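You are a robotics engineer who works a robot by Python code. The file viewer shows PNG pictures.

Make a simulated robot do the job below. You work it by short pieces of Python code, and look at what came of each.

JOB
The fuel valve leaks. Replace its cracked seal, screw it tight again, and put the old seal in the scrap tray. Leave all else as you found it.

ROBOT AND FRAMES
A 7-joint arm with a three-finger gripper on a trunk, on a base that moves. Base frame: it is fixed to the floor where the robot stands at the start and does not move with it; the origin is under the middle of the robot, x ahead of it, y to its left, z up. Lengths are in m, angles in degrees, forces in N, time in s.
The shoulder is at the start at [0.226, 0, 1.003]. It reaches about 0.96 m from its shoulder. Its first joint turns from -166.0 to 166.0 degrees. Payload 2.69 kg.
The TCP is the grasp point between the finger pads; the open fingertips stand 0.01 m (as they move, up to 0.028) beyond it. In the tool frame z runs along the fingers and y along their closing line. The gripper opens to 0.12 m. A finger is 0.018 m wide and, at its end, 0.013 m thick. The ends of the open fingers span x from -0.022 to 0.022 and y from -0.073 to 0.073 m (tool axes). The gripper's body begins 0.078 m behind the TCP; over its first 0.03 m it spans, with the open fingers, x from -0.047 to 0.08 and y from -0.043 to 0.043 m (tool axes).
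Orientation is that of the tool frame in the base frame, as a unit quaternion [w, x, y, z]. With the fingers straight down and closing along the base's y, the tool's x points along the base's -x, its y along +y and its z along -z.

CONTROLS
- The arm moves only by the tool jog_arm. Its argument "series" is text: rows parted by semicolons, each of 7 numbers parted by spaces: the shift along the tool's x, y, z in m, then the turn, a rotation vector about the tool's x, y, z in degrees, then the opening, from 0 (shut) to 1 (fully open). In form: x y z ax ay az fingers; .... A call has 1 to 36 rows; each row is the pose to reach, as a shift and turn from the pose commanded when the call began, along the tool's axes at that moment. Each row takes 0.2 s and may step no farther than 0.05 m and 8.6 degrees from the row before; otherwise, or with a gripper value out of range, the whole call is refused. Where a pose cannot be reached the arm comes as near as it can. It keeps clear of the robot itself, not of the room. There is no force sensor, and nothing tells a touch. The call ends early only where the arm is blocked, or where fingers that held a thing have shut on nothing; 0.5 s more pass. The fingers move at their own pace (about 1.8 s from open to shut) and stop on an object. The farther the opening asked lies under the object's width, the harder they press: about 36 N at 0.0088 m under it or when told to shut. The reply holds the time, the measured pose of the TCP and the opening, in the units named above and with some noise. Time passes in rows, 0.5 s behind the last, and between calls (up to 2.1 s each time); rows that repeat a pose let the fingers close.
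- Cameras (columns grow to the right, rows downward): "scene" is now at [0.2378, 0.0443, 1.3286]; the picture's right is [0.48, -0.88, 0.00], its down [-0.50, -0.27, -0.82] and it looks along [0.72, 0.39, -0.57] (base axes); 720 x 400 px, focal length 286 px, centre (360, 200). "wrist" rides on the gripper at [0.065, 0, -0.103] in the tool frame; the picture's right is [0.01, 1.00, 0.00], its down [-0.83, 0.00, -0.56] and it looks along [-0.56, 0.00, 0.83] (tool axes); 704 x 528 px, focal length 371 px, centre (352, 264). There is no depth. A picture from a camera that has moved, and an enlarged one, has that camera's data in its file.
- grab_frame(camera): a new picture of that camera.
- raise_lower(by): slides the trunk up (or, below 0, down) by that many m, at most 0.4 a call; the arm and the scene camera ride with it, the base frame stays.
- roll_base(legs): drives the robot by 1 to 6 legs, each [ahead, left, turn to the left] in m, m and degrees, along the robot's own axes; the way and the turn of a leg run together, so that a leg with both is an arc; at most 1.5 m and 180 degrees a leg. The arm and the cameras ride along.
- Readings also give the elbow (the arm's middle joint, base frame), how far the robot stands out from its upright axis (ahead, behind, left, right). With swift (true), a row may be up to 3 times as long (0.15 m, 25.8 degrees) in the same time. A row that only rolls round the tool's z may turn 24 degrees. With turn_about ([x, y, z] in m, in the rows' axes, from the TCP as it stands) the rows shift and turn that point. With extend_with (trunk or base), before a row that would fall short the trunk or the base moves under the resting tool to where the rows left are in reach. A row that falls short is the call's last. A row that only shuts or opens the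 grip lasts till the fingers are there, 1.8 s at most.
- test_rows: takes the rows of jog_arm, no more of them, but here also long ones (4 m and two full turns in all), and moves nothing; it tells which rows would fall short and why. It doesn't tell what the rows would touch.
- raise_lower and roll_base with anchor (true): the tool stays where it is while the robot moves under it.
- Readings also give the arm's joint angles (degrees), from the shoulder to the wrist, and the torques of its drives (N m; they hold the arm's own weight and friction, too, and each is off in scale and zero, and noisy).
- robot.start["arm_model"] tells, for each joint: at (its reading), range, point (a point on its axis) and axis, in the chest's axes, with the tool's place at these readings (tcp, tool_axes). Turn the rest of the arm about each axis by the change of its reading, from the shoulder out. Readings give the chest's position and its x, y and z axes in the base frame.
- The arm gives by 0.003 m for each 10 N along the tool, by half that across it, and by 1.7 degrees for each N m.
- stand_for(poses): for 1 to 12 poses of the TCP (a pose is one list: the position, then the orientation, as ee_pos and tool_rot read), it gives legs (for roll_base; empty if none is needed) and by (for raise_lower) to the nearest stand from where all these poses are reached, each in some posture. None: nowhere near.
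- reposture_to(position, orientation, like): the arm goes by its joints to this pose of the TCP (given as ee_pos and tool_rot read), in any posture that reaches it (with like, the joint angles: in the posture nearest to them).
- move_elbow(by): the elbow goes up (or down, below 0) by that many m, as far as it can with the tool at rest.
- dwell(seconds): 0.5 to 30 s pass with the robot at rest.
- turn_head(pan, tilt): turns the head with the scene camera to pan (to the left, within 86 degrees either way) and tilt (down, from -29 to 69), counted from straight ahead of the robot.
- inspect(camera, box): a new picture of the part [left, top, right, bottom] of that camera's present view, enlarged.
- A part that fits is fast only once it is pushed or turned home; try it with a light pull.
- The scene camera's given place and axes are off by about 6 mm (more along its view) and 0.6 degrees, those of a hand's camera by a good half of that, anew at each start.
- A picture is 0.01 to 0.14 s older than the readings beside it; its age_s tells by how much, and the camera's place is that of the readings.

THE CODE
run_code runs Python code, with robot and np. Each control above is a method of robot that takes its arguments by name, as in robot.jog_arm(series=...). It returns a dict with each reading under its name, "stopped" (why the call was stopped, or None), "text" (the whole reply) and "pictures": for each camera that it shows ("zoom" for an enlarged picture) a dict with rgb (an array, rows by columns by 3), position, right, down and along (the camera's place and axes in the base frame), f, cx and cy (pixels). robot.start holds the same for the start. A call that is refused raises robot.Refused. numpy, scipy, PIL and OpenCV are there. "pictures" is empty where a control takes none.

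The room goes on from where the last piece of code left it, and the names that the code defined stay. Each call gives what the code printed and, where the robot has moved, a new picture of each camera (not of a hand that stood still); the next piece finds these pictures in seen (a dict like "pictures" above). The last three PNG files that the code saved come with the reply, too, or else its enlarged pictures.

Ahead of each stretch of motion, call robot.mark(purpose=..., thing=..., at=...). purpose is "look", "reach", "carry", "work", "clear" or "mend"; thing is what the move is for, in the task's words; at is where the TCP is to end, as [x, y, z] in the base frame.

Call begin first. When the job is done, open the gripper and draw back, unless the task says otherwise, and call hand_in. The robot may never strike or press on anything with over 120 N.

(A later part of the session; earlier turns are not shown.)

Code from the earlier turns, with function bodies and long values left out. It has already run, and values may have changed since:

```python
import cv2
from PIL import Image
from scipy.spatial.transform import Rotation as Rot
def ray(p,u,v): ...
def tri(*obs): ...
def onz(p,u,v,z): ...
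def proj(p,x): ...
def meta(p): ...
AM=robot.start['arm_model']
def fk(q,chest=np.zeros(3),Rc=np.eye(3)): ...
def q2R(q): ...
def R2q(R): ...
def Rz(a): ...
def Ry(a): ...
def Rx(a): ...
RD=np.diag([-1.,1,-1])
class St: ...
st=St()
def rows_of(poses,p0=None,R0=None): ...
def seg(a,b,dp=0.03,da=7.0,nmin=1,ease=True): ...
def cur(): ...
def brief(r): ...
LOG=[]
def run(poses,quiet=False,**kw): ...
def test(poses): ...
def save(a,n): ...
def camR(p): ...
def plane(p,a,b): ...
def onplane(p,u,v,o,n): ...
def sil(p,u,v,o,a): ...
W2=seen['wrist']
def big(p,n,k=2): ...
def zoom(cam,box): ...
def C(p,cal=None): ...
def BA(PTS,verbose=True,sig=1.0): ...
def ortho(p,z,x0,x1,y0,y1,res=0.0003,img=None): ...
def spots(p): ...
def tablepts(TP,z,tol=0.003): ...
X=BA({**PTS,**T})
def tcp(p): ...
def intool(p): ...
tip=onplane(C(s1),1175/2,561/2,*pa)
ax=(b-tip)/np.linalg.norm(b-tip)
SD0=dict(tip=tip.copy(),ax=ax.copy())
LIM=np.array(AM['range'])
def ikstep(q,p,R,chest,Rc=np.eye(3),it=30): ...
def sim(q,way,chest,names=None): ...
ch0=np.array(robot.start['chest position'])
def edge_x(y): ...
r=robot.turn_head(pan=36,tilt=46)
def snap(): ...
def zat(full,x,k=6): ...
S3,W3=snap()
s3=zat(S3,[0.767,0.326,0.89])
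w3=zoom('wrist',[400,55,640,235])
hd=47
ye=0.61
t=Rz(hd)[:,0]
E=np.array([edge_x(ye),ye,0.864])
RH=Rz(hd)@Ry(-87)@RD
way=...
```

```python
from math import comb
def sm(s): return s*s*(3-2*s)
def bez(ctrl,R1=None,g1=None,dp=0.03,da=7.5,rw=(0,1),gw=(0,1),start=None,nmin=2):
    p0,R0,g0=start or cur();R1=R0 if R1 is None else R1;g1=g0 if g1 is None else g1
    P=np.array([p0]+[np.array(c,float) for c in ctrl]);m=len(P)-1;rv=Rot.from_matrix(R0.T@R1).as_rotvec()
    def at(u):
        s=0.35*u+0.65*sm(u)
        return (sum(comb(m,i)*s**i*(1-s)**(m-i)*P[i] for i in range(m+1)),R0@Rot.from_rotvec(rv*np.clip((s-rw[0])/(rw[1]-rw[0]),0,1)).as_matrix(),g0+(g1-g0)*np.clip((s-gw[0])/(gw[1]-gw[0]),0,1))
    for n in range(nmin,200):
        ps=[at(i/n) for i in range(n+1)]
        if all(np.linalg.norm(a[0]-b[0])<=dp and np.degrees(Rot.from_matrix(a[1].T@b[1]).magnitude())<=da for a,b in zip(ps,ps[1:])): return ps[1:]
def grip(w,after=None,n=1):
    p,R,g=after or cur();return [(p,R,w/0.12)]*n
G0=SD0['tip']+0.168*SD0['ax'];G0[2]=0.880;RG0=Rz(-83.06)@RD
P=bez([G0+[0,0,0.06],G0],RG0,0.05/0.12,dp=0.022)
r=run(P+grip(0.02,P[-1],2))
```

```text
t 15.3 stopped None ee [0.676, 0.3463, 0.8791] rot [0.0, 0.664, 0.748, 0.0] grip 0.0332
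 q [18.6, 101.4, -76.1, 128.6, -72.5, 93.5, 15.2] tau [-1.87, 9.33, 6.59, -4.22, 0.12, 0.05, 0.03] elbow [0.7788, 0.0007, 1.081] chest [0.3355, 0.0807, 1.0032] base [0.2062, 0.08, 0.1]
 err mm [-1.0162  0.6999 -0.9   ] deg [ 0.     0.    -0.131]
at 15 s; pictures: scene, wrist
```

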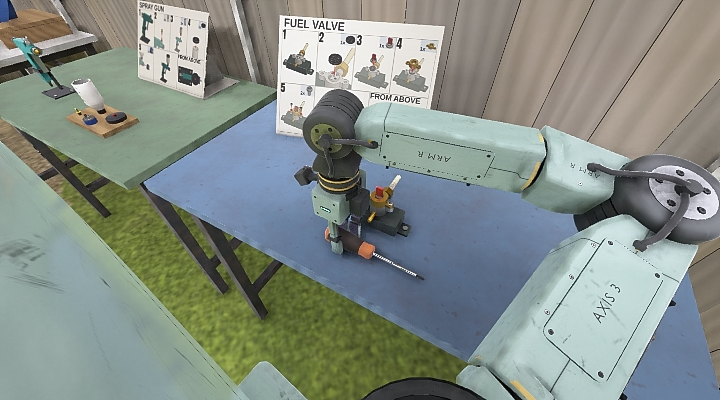

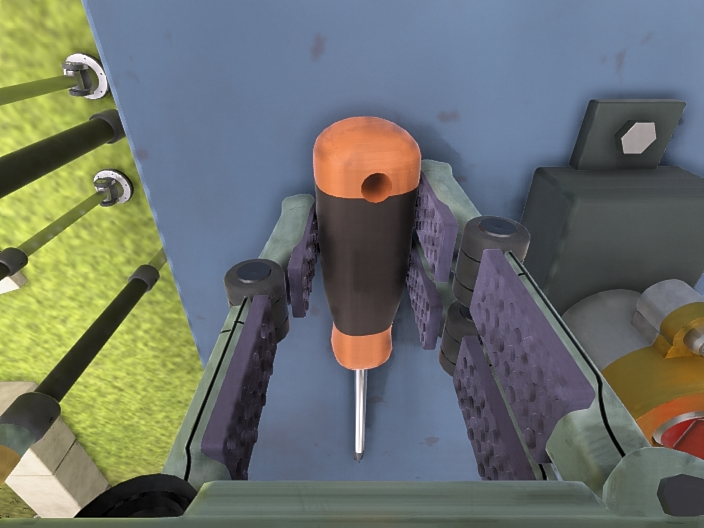

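```python
S4,W4=snap();print(tcp(W4),st.p);TG0=tcp(W4)
w4=zoom('wrist',[540,40,704,163]);w4b=zoom('wrist',[270,10,470,160]);w4c=zoom('wrist',[320,390,460,495])
se=zat(S4,[edge_x(0.61),0.61,0.848],4)
def mark_pts(p,pts,n,k=2,col=(255,0,0),lines=()):
    a=np.array(Image.fromarray(p['rgb']).resize((p['rgb'].shape[1]*k,p['rgb'].shape[0]*k),Image.LANCZOS));c=C(p)
    for x in pts:
        u,v=proj(c,x)*k-0.5;cv2.circle(a,(int(round(u*16)),int(round(v*16))),40,col,-1,cv2.LINE_AA,4)
    for L in lines:
        uv=np.array([proj(c,x)*k-0.5 for x in L]);cv2.polylines(a,[np.round(uv*16).astype(np.int32)],False,(0,255,0),1,cv2.LINE_AA,4)
    save(a,n)
mark_pts(se,[[edge_x(y),y,0.848] for y in np.arange(0.5,0.72,0.02)],'a.png')
big(w4,'b.png');big(w4c,'c.png')
print(2*proj(C(w4),X['boltL']))
```

```text
(array([0.6758, 0.3458, 0.8801]), array([[-0.1183,  0.993 , -0.0001],
       [ 0.993 ,  0.1183,  0.0021],
       [ 0.0021,  0.0002, -1.    ]])) [0.677  0.3456 0.88  ]
[826.5823 860.9935]
at 15 s; pictures: a.png, b.png, c.png
```

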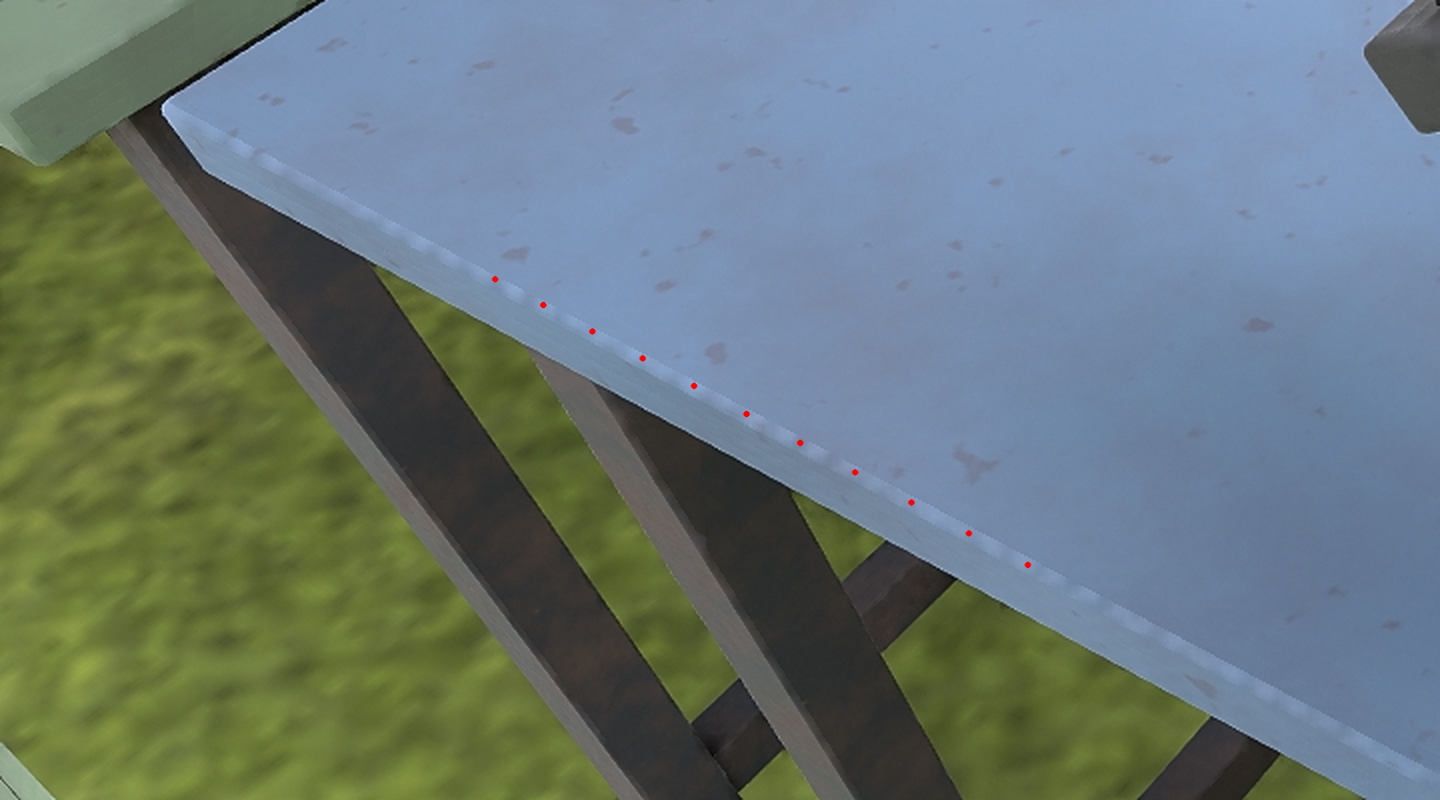

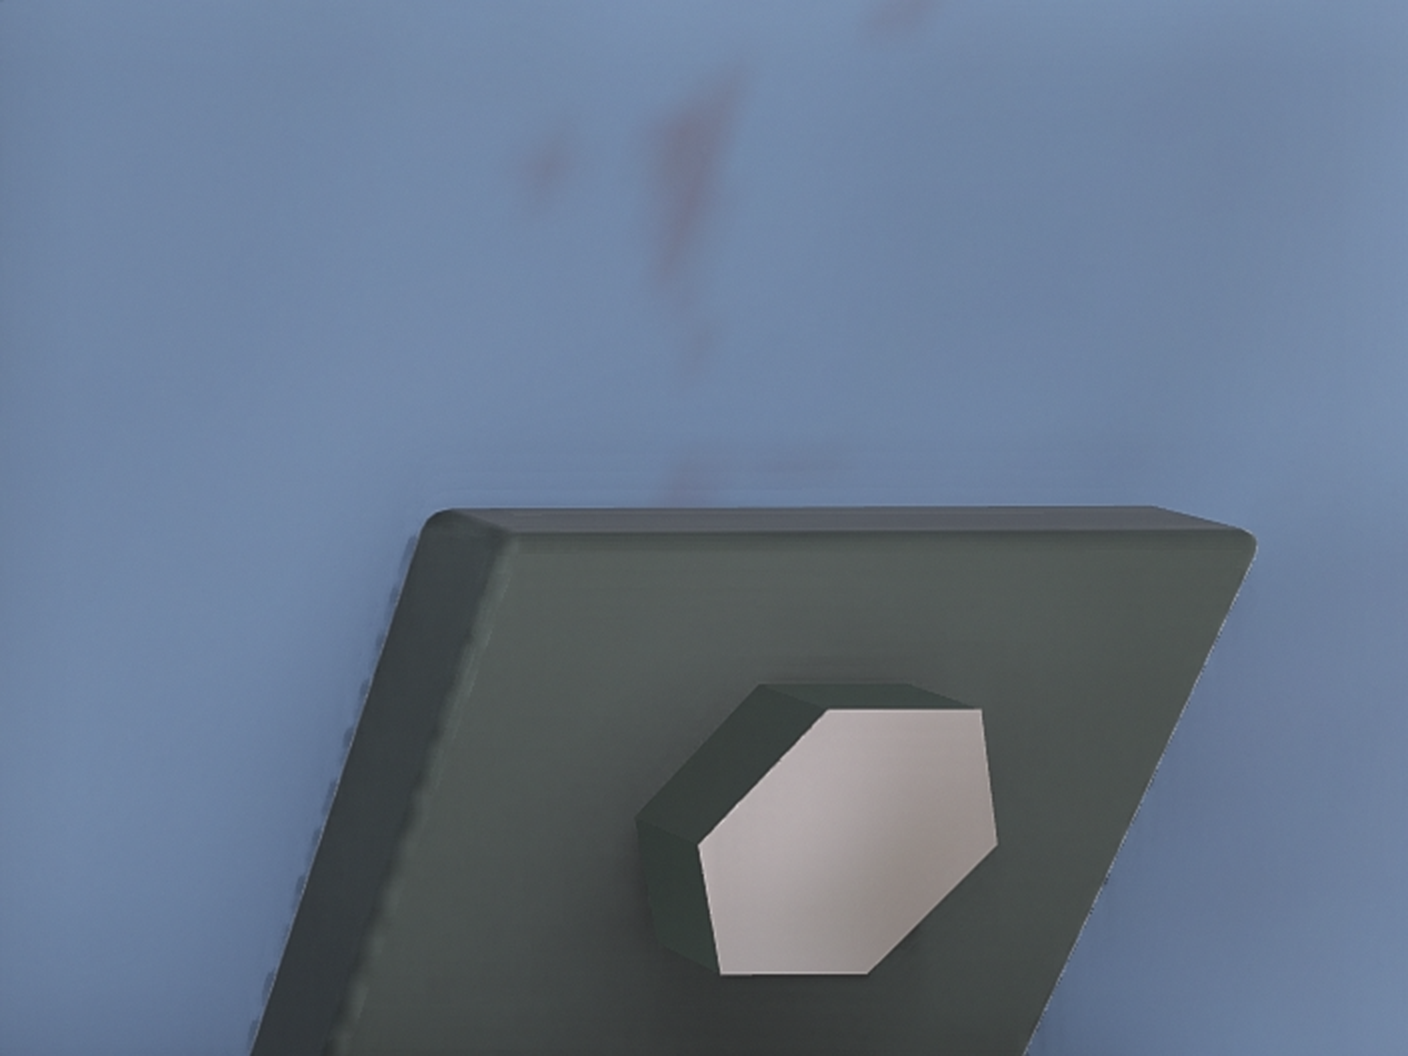

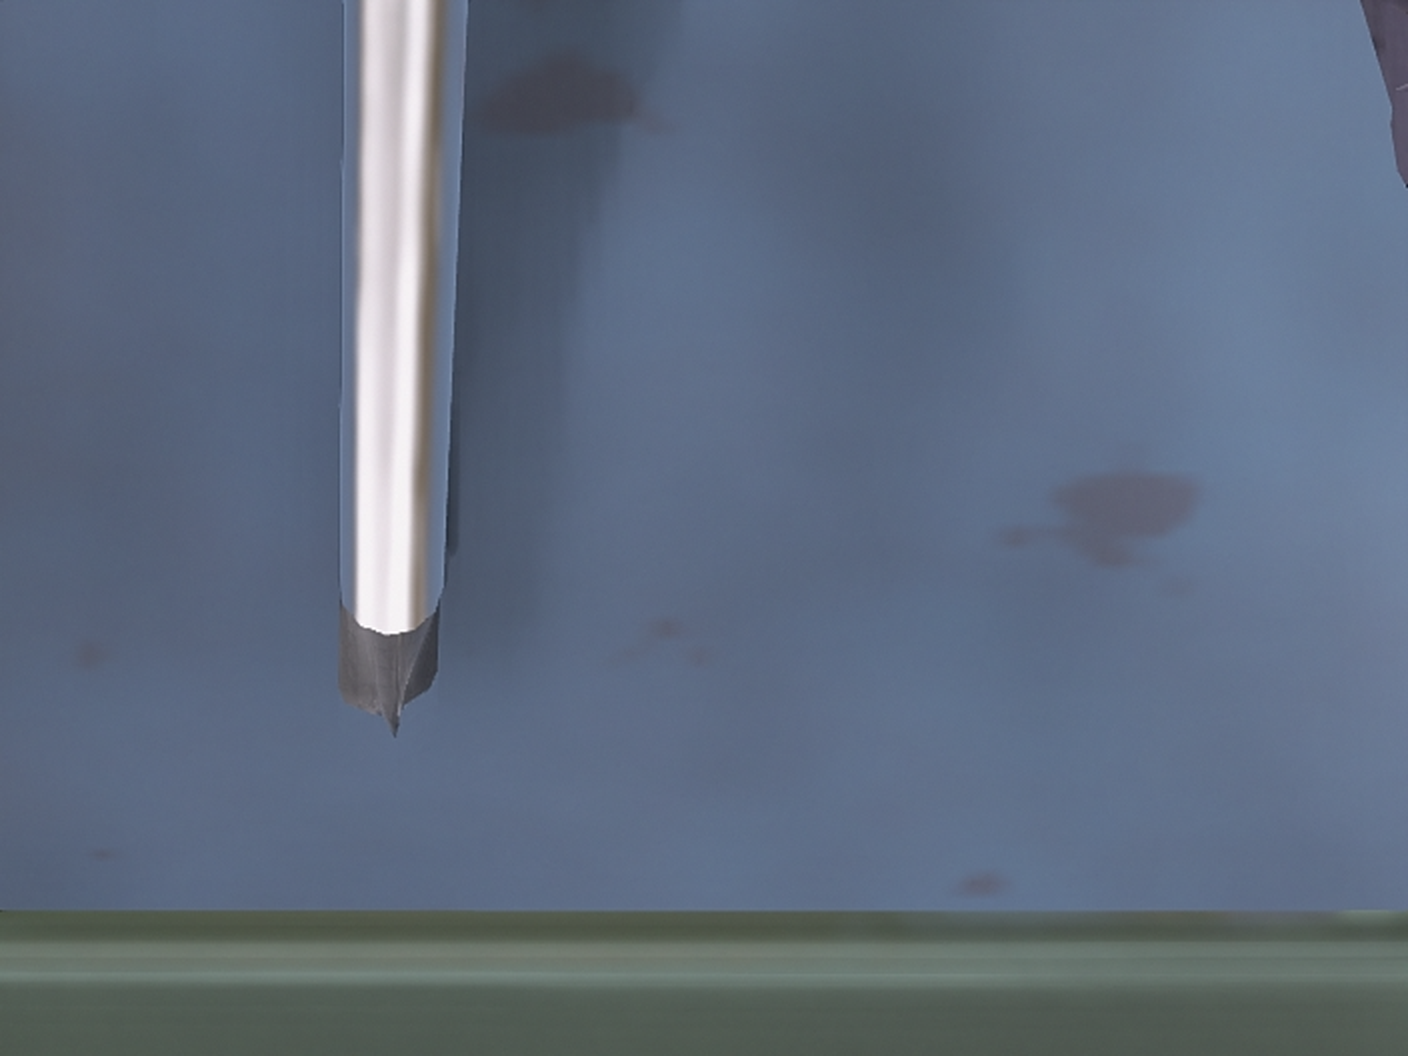

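```python
hd=50;ye=0.61
t=Rz(hd)[:,0];E=np.array([edge_x(ye),ye,0.880]);G1=E-0.003*t;RG1=Rz(hd)@RD
robot.mark(purpose='carry',thing='screwdriver',at=G1.tolist())
P=bez([G0+[0,0,0.10],G0+[-0.05,0.10,0.14],G1+[0,0,0.10],G1+[0,0,0.012]],RG1,dp=0.035,da=8.3,rw=(0.2,0.97))
P+=seg(P[-1],(G1+[0,0,0.0002],RG1,st.g),dp=0.004)
tt=RG0.T@(SD0['tip']-G0)
for p,R,g in P[::2]: 
    x=p+R@tt
    assert not(x[0]>0.715 and 0.24<x[1]<0.42 and x[2]<0.952),x
print(len(P))
r=run(P+grip(0.038,P[-1])+grip(0.05,P[-1]))
```

```text
Traceback (most recent call last):
  File "code22", line 10, in <module>
    assert not(x[0]>0.715 and 0.24<x[1]<0.42 and x[2]<0.952),x
           ^^^^^^^^^^^^^^^^^^^^^^^^^^^^^^^^^^^^^^^^^^^^^^^^^
AssertionError: [0.7399 0.2748 0.9491]
at 15 s; pictures: none, as the robot has not moved
```

```python
P=bez([G0+[0,0,0.13],G0+[-0.05,0.10,0.15],G1+[0,0,0.10],G1+[0,0,0.012]],RG1,dp=0.04,da=8.3,rw=(0.2,0.97))
P+=seg(P[-1],(G1+[0,0,0.0002],RG1,st.g),dp=0.004)
for p,R,g in P:
    x=p+R@tt
    assert not(x[0]>0.715 and 0.24<x[1]<0.42 and x[2]<0.955),x
print(len(P))
r=run(P+grip(0.038,P[-1])+grip(0.05,P[-1]))
```

```text
31
t 22.4 stopped None ee [0.557, 0.6087, 0.8808] rot [0.002, -0.422, 0.907, 0.001] grip 0.0501
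 q [-30.5, 98.9, -82.2, 91.6, -81.0, 97.4, -106.5] tau [-1.72, 14.46, 8.16, -2.75, 0.07, -0.02, -0.04] elbow [0.7238, 0.2941, 1.0622] chest [0.3355, 0.0807, 1.0029] base [0.2062, 0.08, 0.1]
 err mm [-0.1199  0.9981  0.6   ] deg [ 0.2006 -0.1592 -0.0977]
at 22 s; pictures: scene, wrist
```

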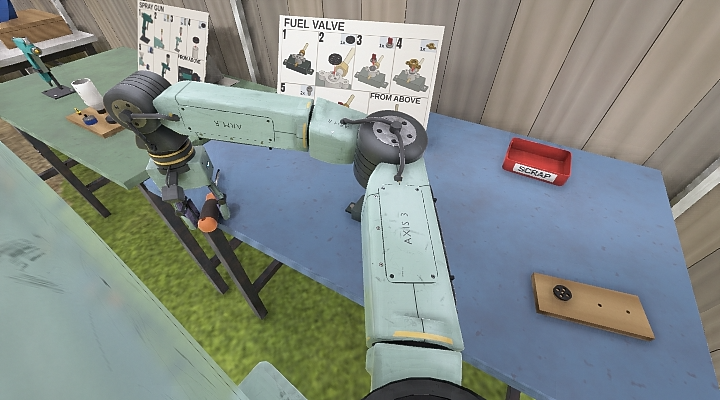

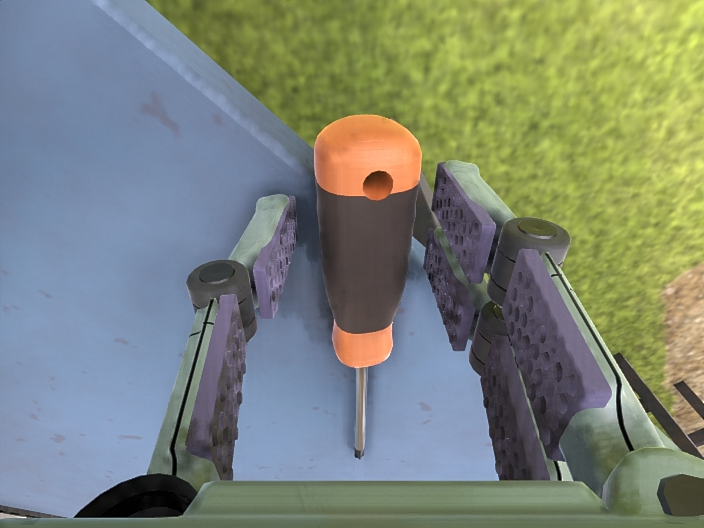

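```python
S5,W5=snap();print(tcp(W5),st.p)
s5b=zoom('scene',[520,265,664,345]);big(s5b,'a.png')
s5t=zoom('scene',[478,128,598,195]);
s5=zoom('scene',[150,175,270,242]);
w5=zoom('wrist',[240,90,500,285])
# predicted pose from the grip
T5=tcp(W5);tip5=T5[0]+T5[1]@TG0[1].T@(SD0['tip']-TG0[0]);ax5=T5[1]@TG0[1].T@SD0['ax']
def circ(c,a,r,n=48):
    a=np.array(a,float);e=np.cross(a,[0.3,0.5,0.8]);e/=np.linalg.norm(e);f=np.cross(a,e)
    return [np.array(c)+r*(e*np.cos(k)+f*np.sin(k)) for k in np.linspace(0,2*np.pi,n+1)]
pa=plane(C(W5),(368.3,165),(359.8,452))
off=lambda x:(x-pa[0])@pa[1]
b5=tip5+0.19*ax5;print(off(tip5),off(b5));tip5=tip5-off(tip5)*pa[1];b5=b5-off(b5)*pa[1];ax5=(b5-tip5)/np.linalg.norm(b5-tip5);print(tip5,ax5)
L=[circ(tip5+s*ax5,ax5,r) for s,r in((0.188,0.0163),(0.198,0.0163),(0.2065,0.009))]+[[[edge_x(y),y,0.848] for y in(0.55,0.67)]]
mark_pts(s5,[],'b.png',lines=L);mark_pts(w5,[],'c.png',lines=L)
```

```text
(array([0.5566, 0.6079, 0.8809]), array([[-0.6462, -0.7632,  0.    ],
       [-0.7632,  0.6462,  0.0033],
       [-0.0025,  0.0021, -1.    ]])) [0.5571 0.6077 0.8802]
0.0008894576154855599 -0.0003463065207972181
[0.6634 0.7379 0.8562] [-0.6385 -0.7681  0.0474]
at 22 s; pictures: a.png, b.png, c.png
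```

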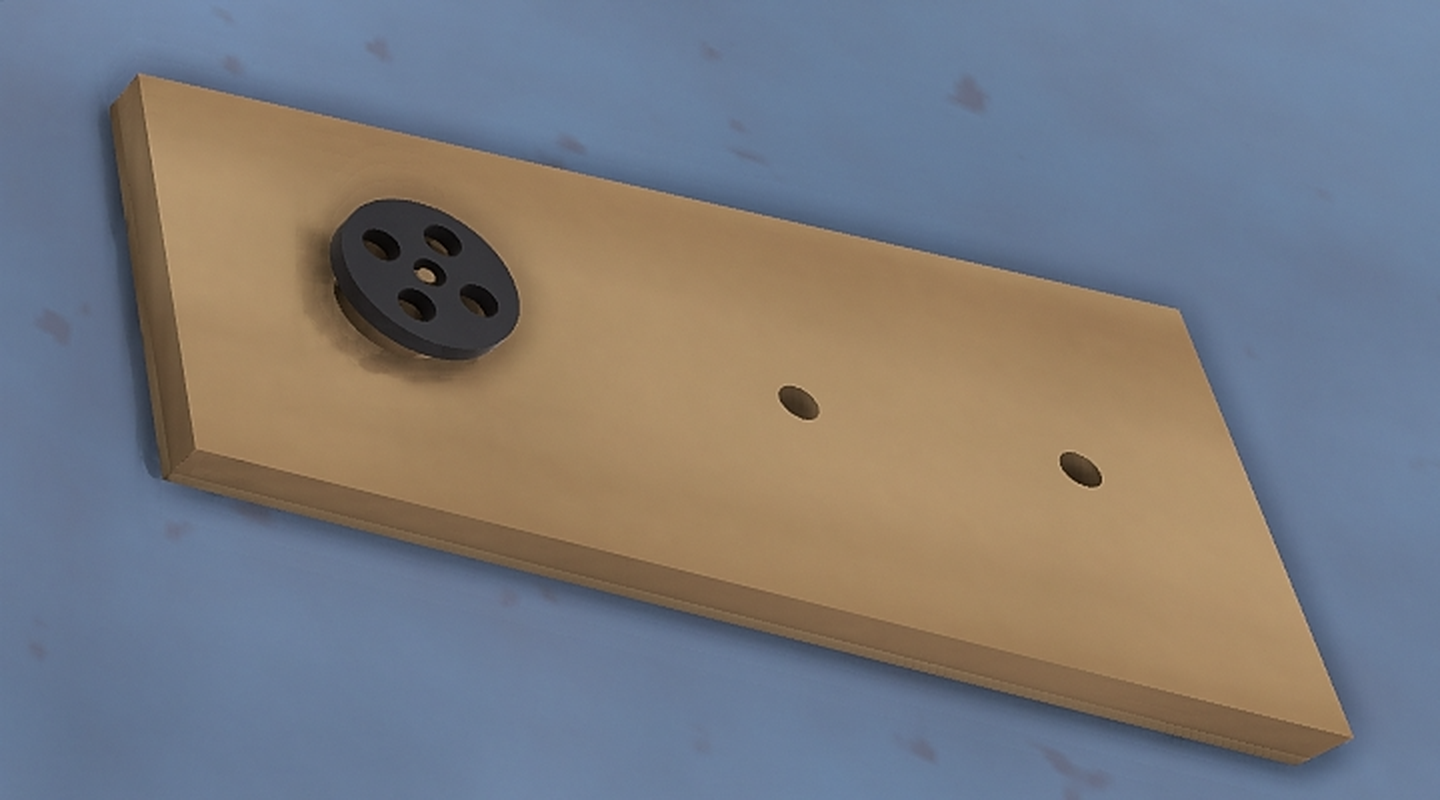

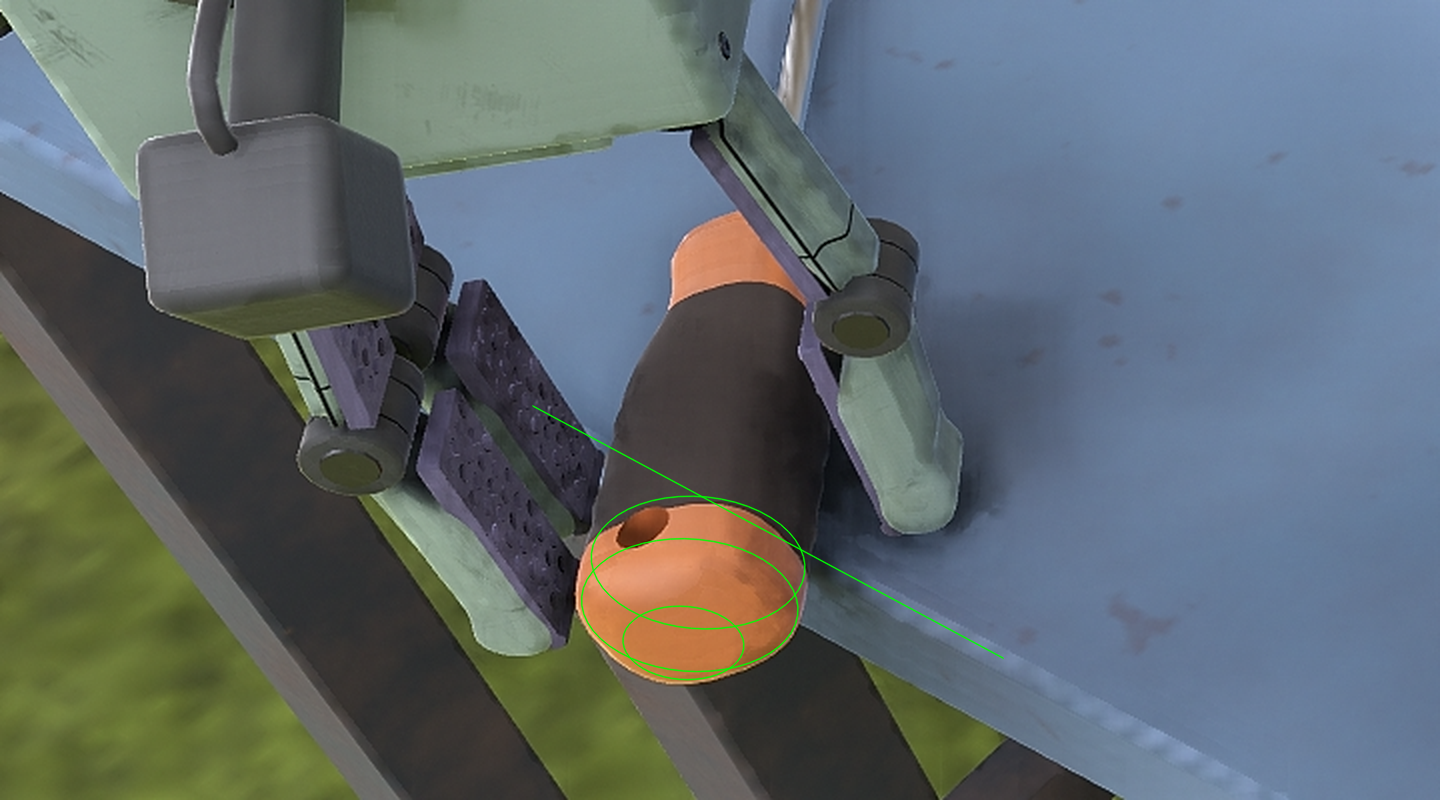

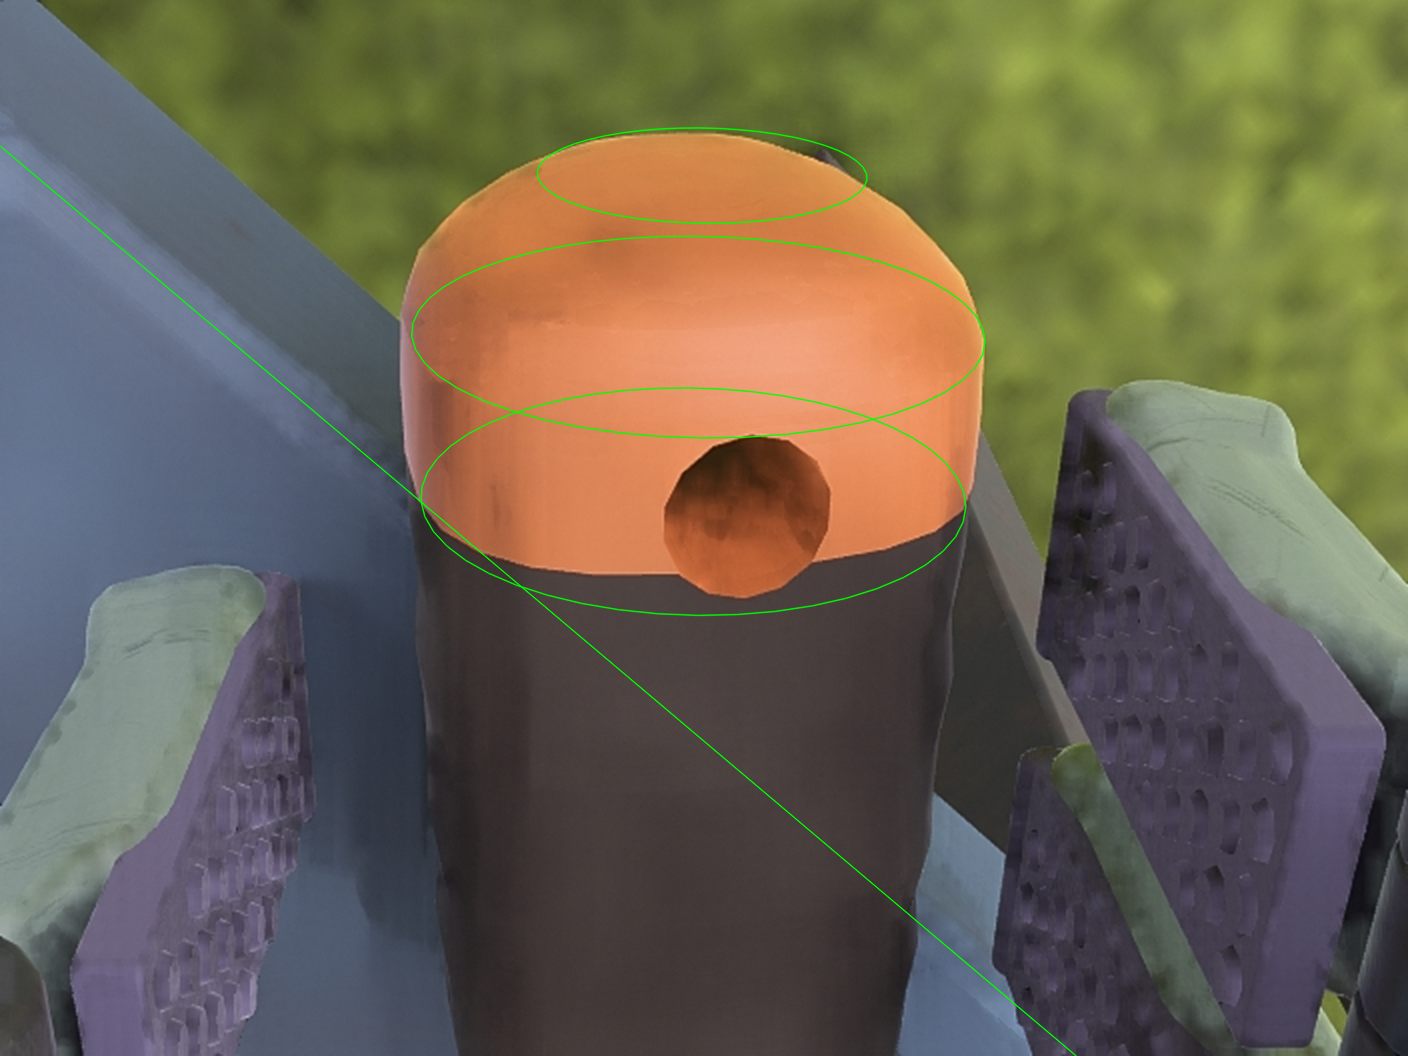

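```python
hd5=np.degrees(np.arctan2(-ax5[1],-ax5[0]));GA=tip5+0.183*ax5;GA[2]=0.8645;RA=Rz(hd5)@Ry(-87)@RD
def pivot(pa,Ra,pb,Rb,g,up=False,n=15):
    out=[];rv=Rot.from_matrix(Ra.T@Rb).as_rotvec()
    for u in np.arange(1,n+1)/n:
        s=0.4*u+0.6*sm(u)
        if up: s=1-s
        ph=s*np.pi/2;p=pa+(pb-pa)*min(1,1.5*s);p[2]=pb[2]+(pa[2]-pb[2])*np.cos(ph)+0.005*np.sin(2*ph)
        out.append((p,Ra@Rot.from_rotvec(rv*s).as_matrix(),g))
    return out
P=pivot(st.p,st.R,GA,RA,st.g)
r=robot.test_rows(series=rows_of(P));print(r['text'])
if 'every row' in r['text']:
    robot.mark(purpose='reach',thing='screwdriver',at=GA.tolist())
    r=run(P);print(r['text'])
```

```text
every row is in reach
t 25.9 stopped None ee [0.5461, 0.5963, 0.8644] rot [0.625, -0.306, 0.655, 0.295] grip 0.0501
 q [-44.3, 110.2, -125.7, 131.1, -164.2, 111.7, -44.7] tau [-1.9, 12.18, 5.27, -2.28, -1.24, 1.12, -0.01] elbow [0.6606, 0.3436, 1.1084] chest [0.3357, 0.0806, 1.0033] base [0.2062, 0.08, 0.1]
 err mm [-0.4075 -0.994  -0.1   ] deg [ 0.4684 -0.095   0.0323]
t: 25.9
ee_pos: [0.5461, 0.5963, 0.8644]
tool_rot: [0.625, -0.306, 0.655, 0.295]
grip_width: 0.0501
joint angles: [-44.3, 110.2, -125.7, 131.1, -164.2, 111.7, -44.7]
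joint torques: [-1.9, 12.18, 5.27, -2.28, -1.24, 1.12, -0.01]
elbow: [0.6606, 0.3436, 1.1084]
joints allow a turn about the tool's z of: [210.0, -140.0]
trunk travel left (down, up): [-0.581, 0.032]
robot x, y, heading: [0.2062, 0.08, 0.1]
stands out: [0.529, 0.306, 0.564, 0.306]
chest position: [0.3357, 0.0806, 1.0033]
chest axes: [[1.0, 0.0015, -0.0002], [-0.0015, 1.0, 0.0001], [0.0002, -0.0001, 1.0]]
head pan, tilt: [36.0, 46.0]
at 26 s; pictures: scene, wrist
```

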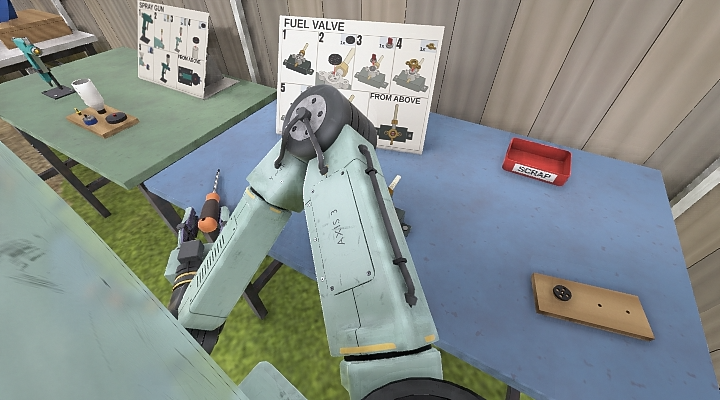

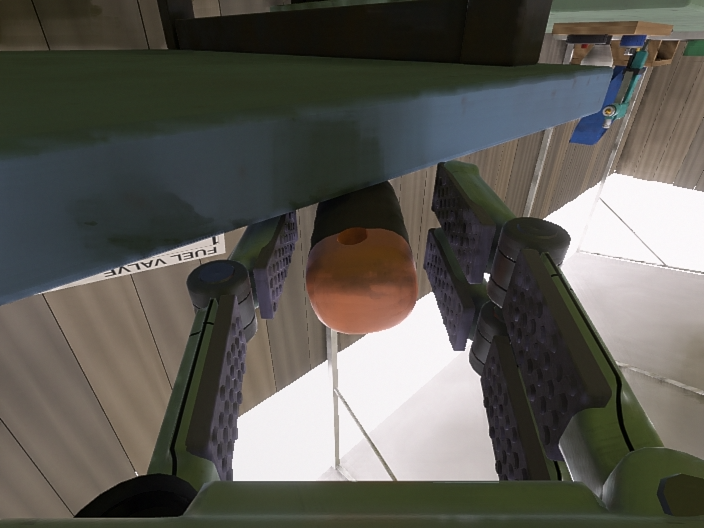

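```python
S6,W6=snap();T6=tcp(W6);print(T6[0]-st.p,np.degrees(Rot.from_matrix(T6[1]@st.R.T).as_rotvec()))
s6=zoom('scene',[150,165,285,240]);w6=zoom('wrist',[230,150,490,345])
zz=T6[1][:,2]
L=[circ(T6[0]+s*zz,zz,r) for s,r in((-0.0075,0.0166),(-0.015,0.0166),(0.02,0.0166))]+[[[edge_x(y),y,0.848] for y in(0.55,0.67)],[T6[0],T6[0]+0.183*zz]]
mark_pts(s6,[],'b.png',lines=L);mark_pts(w6,[],'c.png',lines=L)
```

```text
[-0.0004 -0.0013  0.0009] [ 0.4586 -0.0279  0.1153]
at 26 s; pictures: b.png, c.png
```

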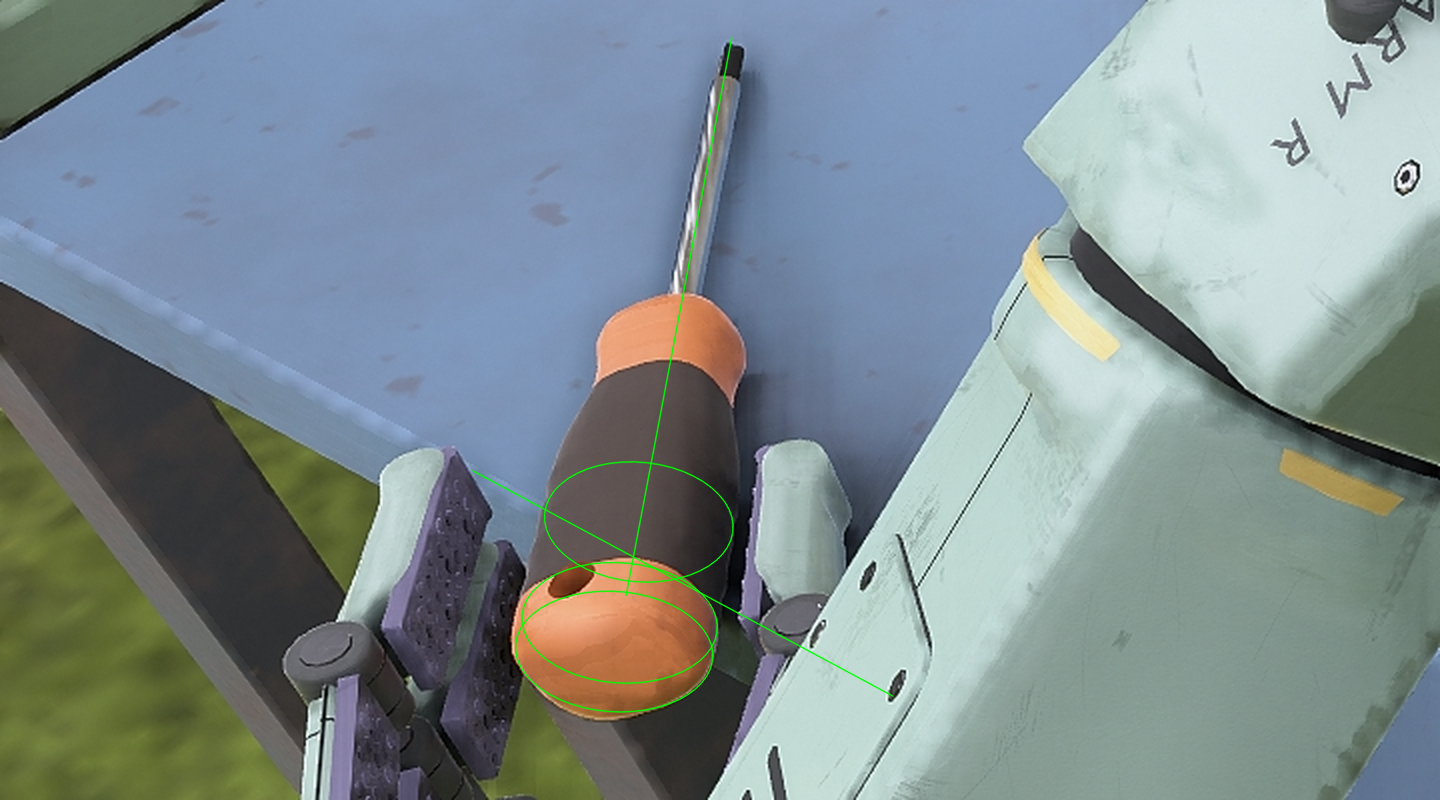

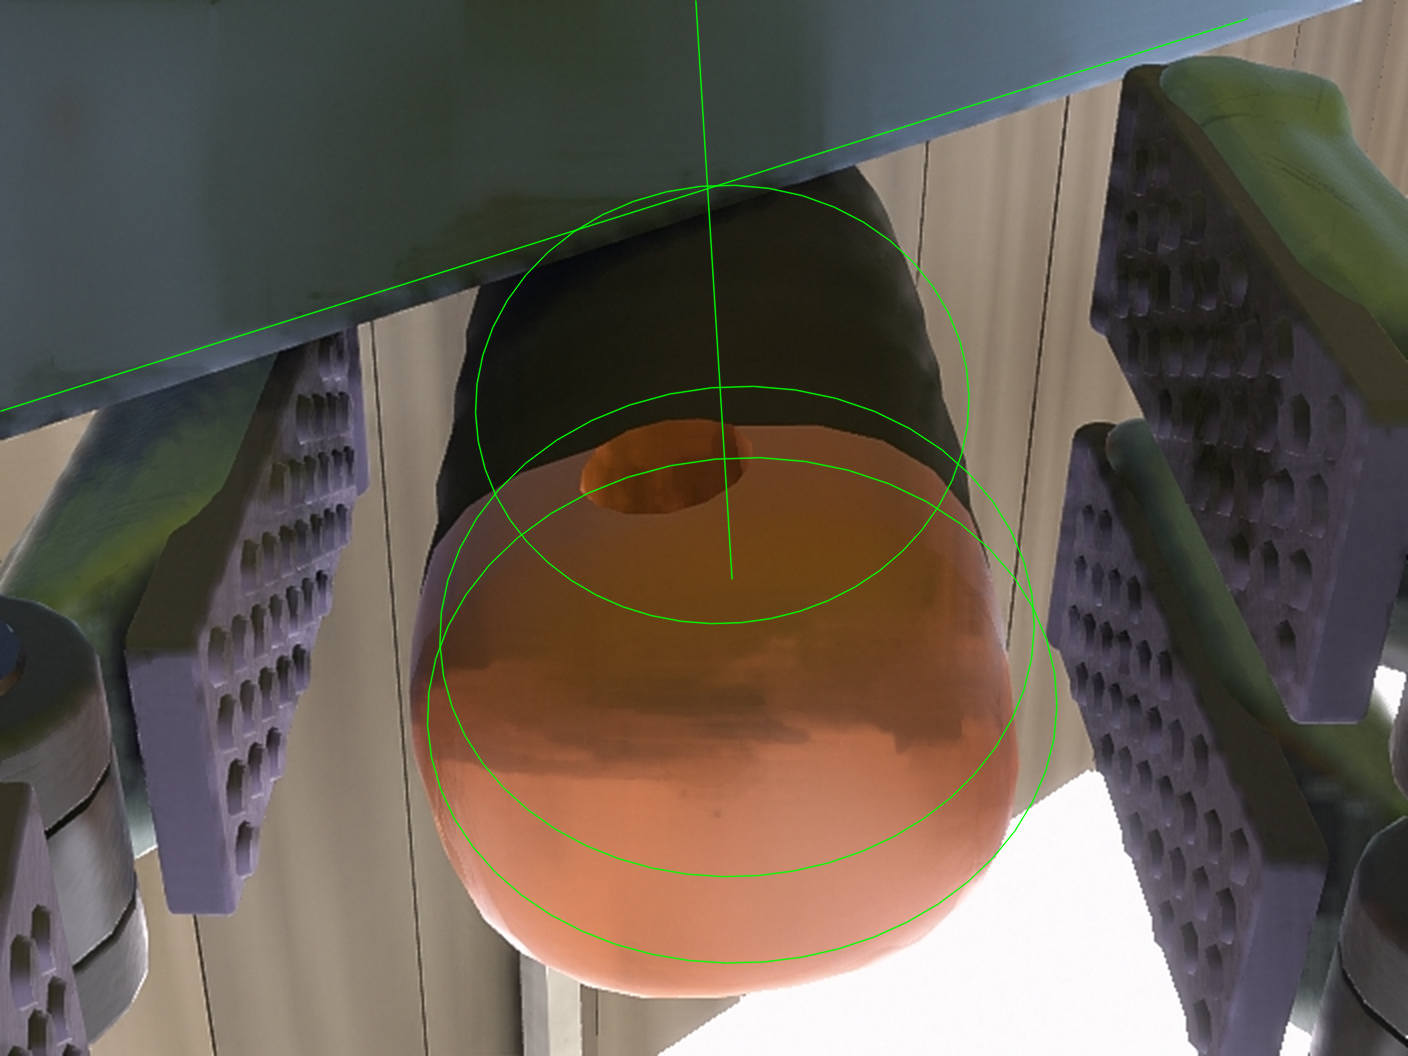

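```python
GA=GA-0.001*RA[:,1]
r=run([(GA,RA,0.04/0.12)]+[(GA,RA,0.018/0.12)]*2)
S7,W7=snap();TA=tcp(W7);print(TA[0]-GA)
LT=0.183
def upright(pa,Ra,tipb,yawb,n,g,pitch0=-87,hd=None):
    out=[];ta=pa+LT*Ra[:,2];Pc=np.array([ta,ta+[0,0,0.12],tipb+[-0.02,0.15,0.04],tipb])
    for u in np.arange(0,n+1)/n:
        s=0.45*u+0.55*sm(u);k=np.clip((s-0.06)/0.94,0,1)
        R=Rz(hd)@Ry(pitch0*(1-k))@RD@Rz((hd-yawb)*k**1.2)
        tp=sum(comb(3,i)*s**i*(1-s)**(3-i)*Pc[i] for i in range(4));out.append((tp-LT*R[:,2],R,g))
    return out
def steps(P,a=None):
    P=[a or cur()]+P
    return max(np.linalg.norm(a[0]-b[0]) for a,b in zip(P,P[1:])),max(np.degrees(Rot.from_matrix(a[1].T@b[1]).magnitude()) for a,b in zip(P,P[1:]))
P=upright(GA,RA,X['screwL']+[0,0.001,0.028],-60,24,st.g,hd=hd5)[1:];print(steps(P))
r=robot.test_rows(series=rows_of(P));print(r['text'])
if 'every row' in r['text'] and 0.028<st.last['grip_width']<0.036:
    robot.mark(purpose='carry',thing='screwdriver to the left screw',at=P[-1][0].tolist())
    r=run(P)
```

```text
t 27.3 stopped None ee [0.5468, 0.5983, 0.8649] rot [0.625, -0.306, 0.655, 0.296] grip 0.0336
 q [-44.2, 110.3, -125.7, 131.1, -164.2, 111.5, -44.7] tau [-1.82, 12.64, 5.21, -2.46, -1.28, 1.32, -0.02] elbow [0.6623, 0.3415, 1.1097] chest [0.3355, 0.0807, 1.0034] base [0.2062, 0.08, 0.1]
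 err mm [-0.4765  1.6453  0.4   ] deg [ 0.5435 -0.0597  0.1036]
[-0.0004  0.001   0.0008]
(np.float64(0.026856218016183445), np.float64(8.174736990204007))
every row is in reach
STOPPED t: 28.7
ee_pos: [0.554, 0.5826, 0.9384]
tool_rot: [0.551, -0.285, 0.724, 0.302]
grip_width: 0.0181
joint angles: [-30.3, 116.9, -104.5, 137.4, -149.2, 102.4, -49.1]
joint torques: [-2.12, 10.86, 5.97, -3.91, -1.66, 1.07, 0.07]
elbow: [0.6962, 0.2739, 1.1588]
joints allow a turn about the tool's z of: [240.0, -130.0]
trunk travel left (down, up): [-0.58, 0.033]
robot x, y, heading: [0.2062, 0.08, 0.1]
stands out: [0.565, 0.306, 0.539, 0.306]
chest position: [0.3356, 0.0808, 1.0027]
chest axes: [[1.0, 0.0016, -0.0001], [-0.0016, 1.0, -0.0001], [0.0001, 0.0001, 1.0]]
head pan, tilt: [36.0, 46.0]
stopped in row 6: the held thing left the tool; the commanded pose is now the measured one
at 29 s; pictures: scene, wrist
```

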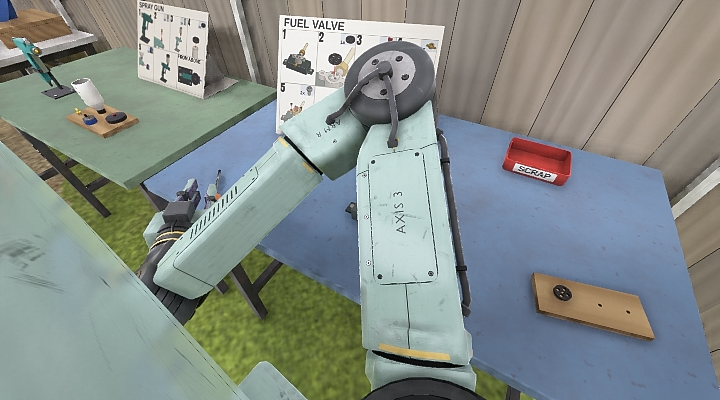

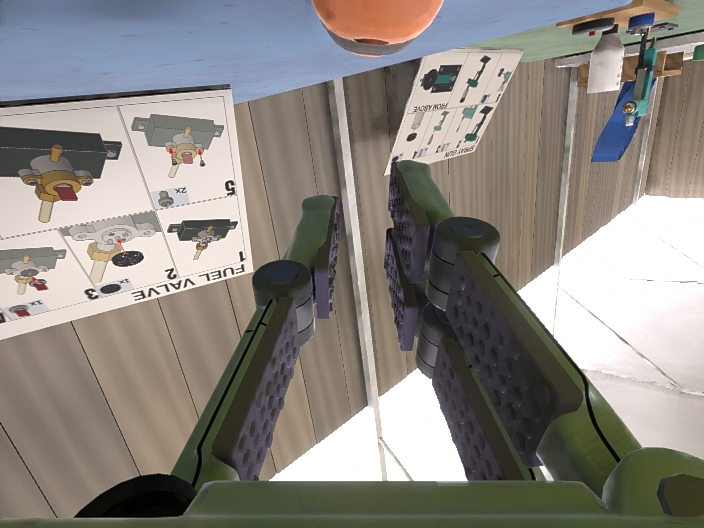

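```python
a=Image.fromarray(W7['rgb']).crop((230,120,500,360)).resize((1080,960),Image.LANCZOS);a.save('a.png')
a=Image.fromarray(S7['rgb']).crop((160,160,270,250)).resize((880,720),Image.LANCZOS);a.save('b.png')
S8,W8=snap();s8=zoom('scene',[150,165,285,240]);mark_pts(s8,[],'c.png',lines=L)
print(TA[1].T@(TA[0]-T6[0]),np.degrees(Rot.from_matrix(T6[1].T@TA[1]).as_rotvec()))
```

```text
[0.0001 0.0005 0.0017] [-0.0097 -0.0298 -0.0603]
at 29 s; pictures: a.png, b.png, c.png
```

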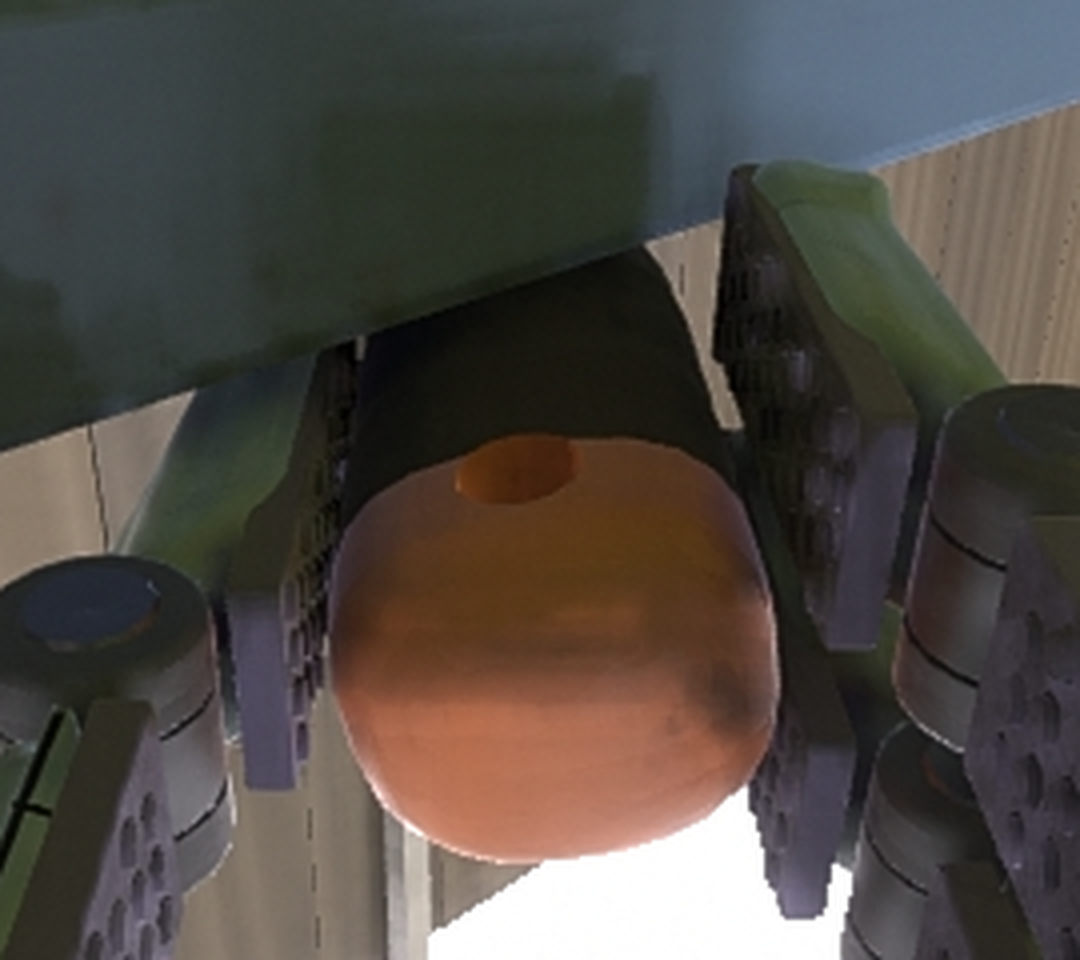

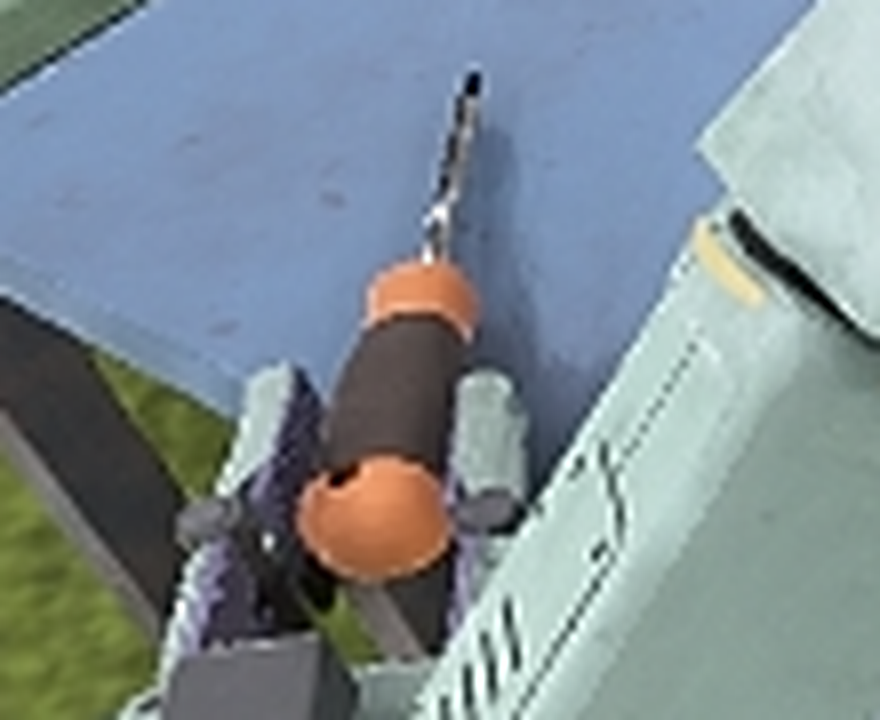

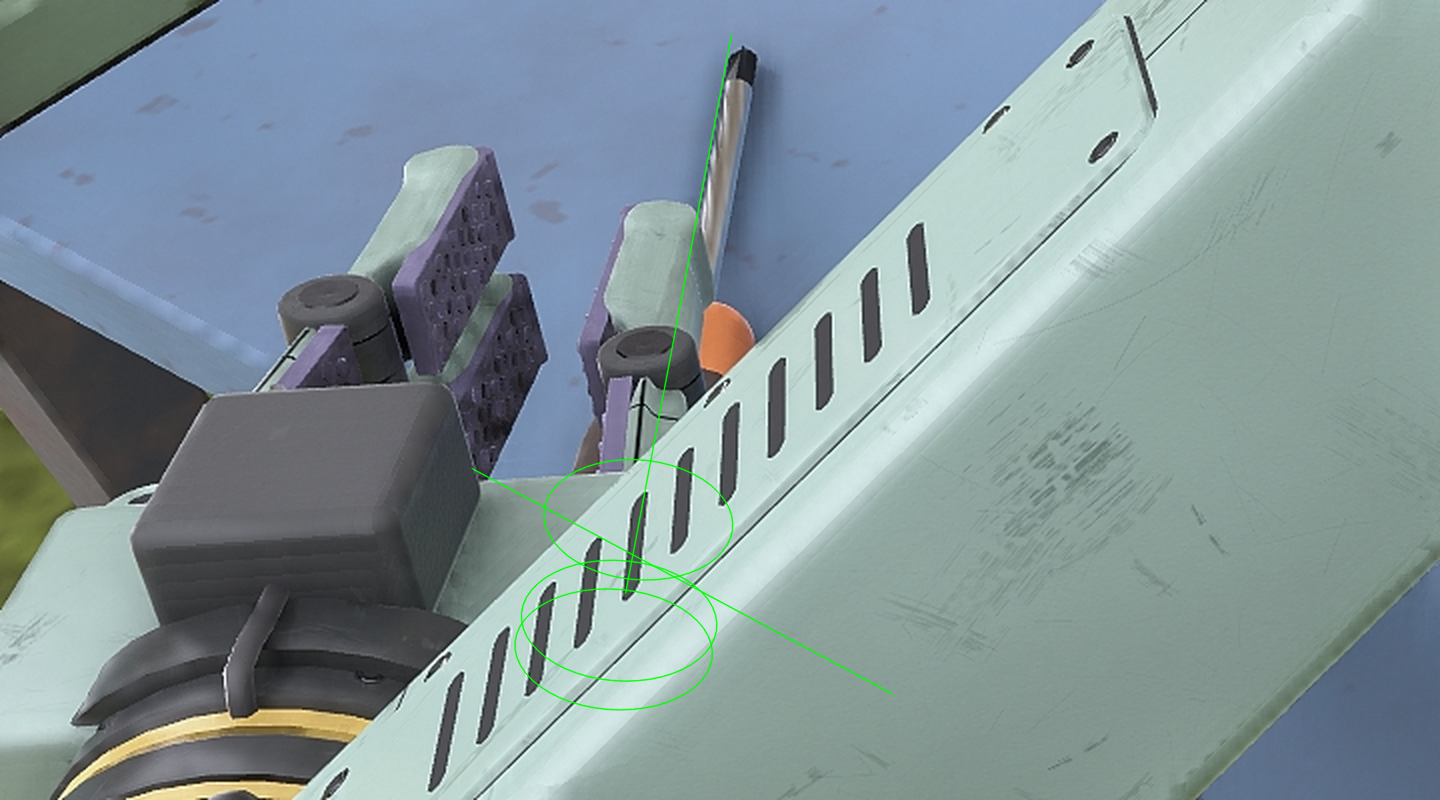

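```python
def crop(p,box,k): 
    return np.array(Image.fromarray(p['rgb']).crop(box).resize(((box[2]-box[0])*k,(box[3]-box[1])*k),Image.LANCZOS))
def gam(a,g=0.6): return (255*(a/255.)**g).astype(np.uint8)
save(gam(np.hstack([crop(W6,(270,140,470,360),4),crop(W7,(270,140,470,360),4)])),'a.png')
save(gam(np.hstack([crop(W4,(270,100,470,380),4),crop(W5,(270,100,470,380),4)])),'b.png')
w8=zoom('wrist',[290,0,470,135]);big(w8,'c.png')
for a,b in ((W6,W7),):
    for box in ((0,200,200,310),(520,20,700,160)):
        f=lambda p:cv2.cvtColor(p['rgb'][box[1]:box[3],box[0]:box[2]],cv2.COLOR_RGB2GRAY).astype(np.float32)
        print(cv2.phaseCorrelate(f(a),f(b)))
for l in LOG[-3:]: print(fk(l[1]['joint angles'],np.array(l[1]['chest position']),np.array(l[1]['chest axes']).T)[0],l[1]['ee_pos'],l[0][0])
```

```text
((0.25016340800752346, 0.8735402593635584), 0.6553616863886516)
((0.2795359411466336, 0.4382952236247206), 0.9065544954052678)
[0.5465 0.598  0.8637] [0.5461, 0.5963, 0.8644] [0.5465 0.5973 0.8645]
[0.5469 0.5984 0.864 ] [0.5468, 0.5983, 0.8649] [0.5473 0.5967 0.8645]
[0.5547 0.5836 0.9392] [0.554, 0.5826, 0.9384] [0.7641 0.352  1.1237]
at 29 s; pictures: a.png, b.png, c.png
```

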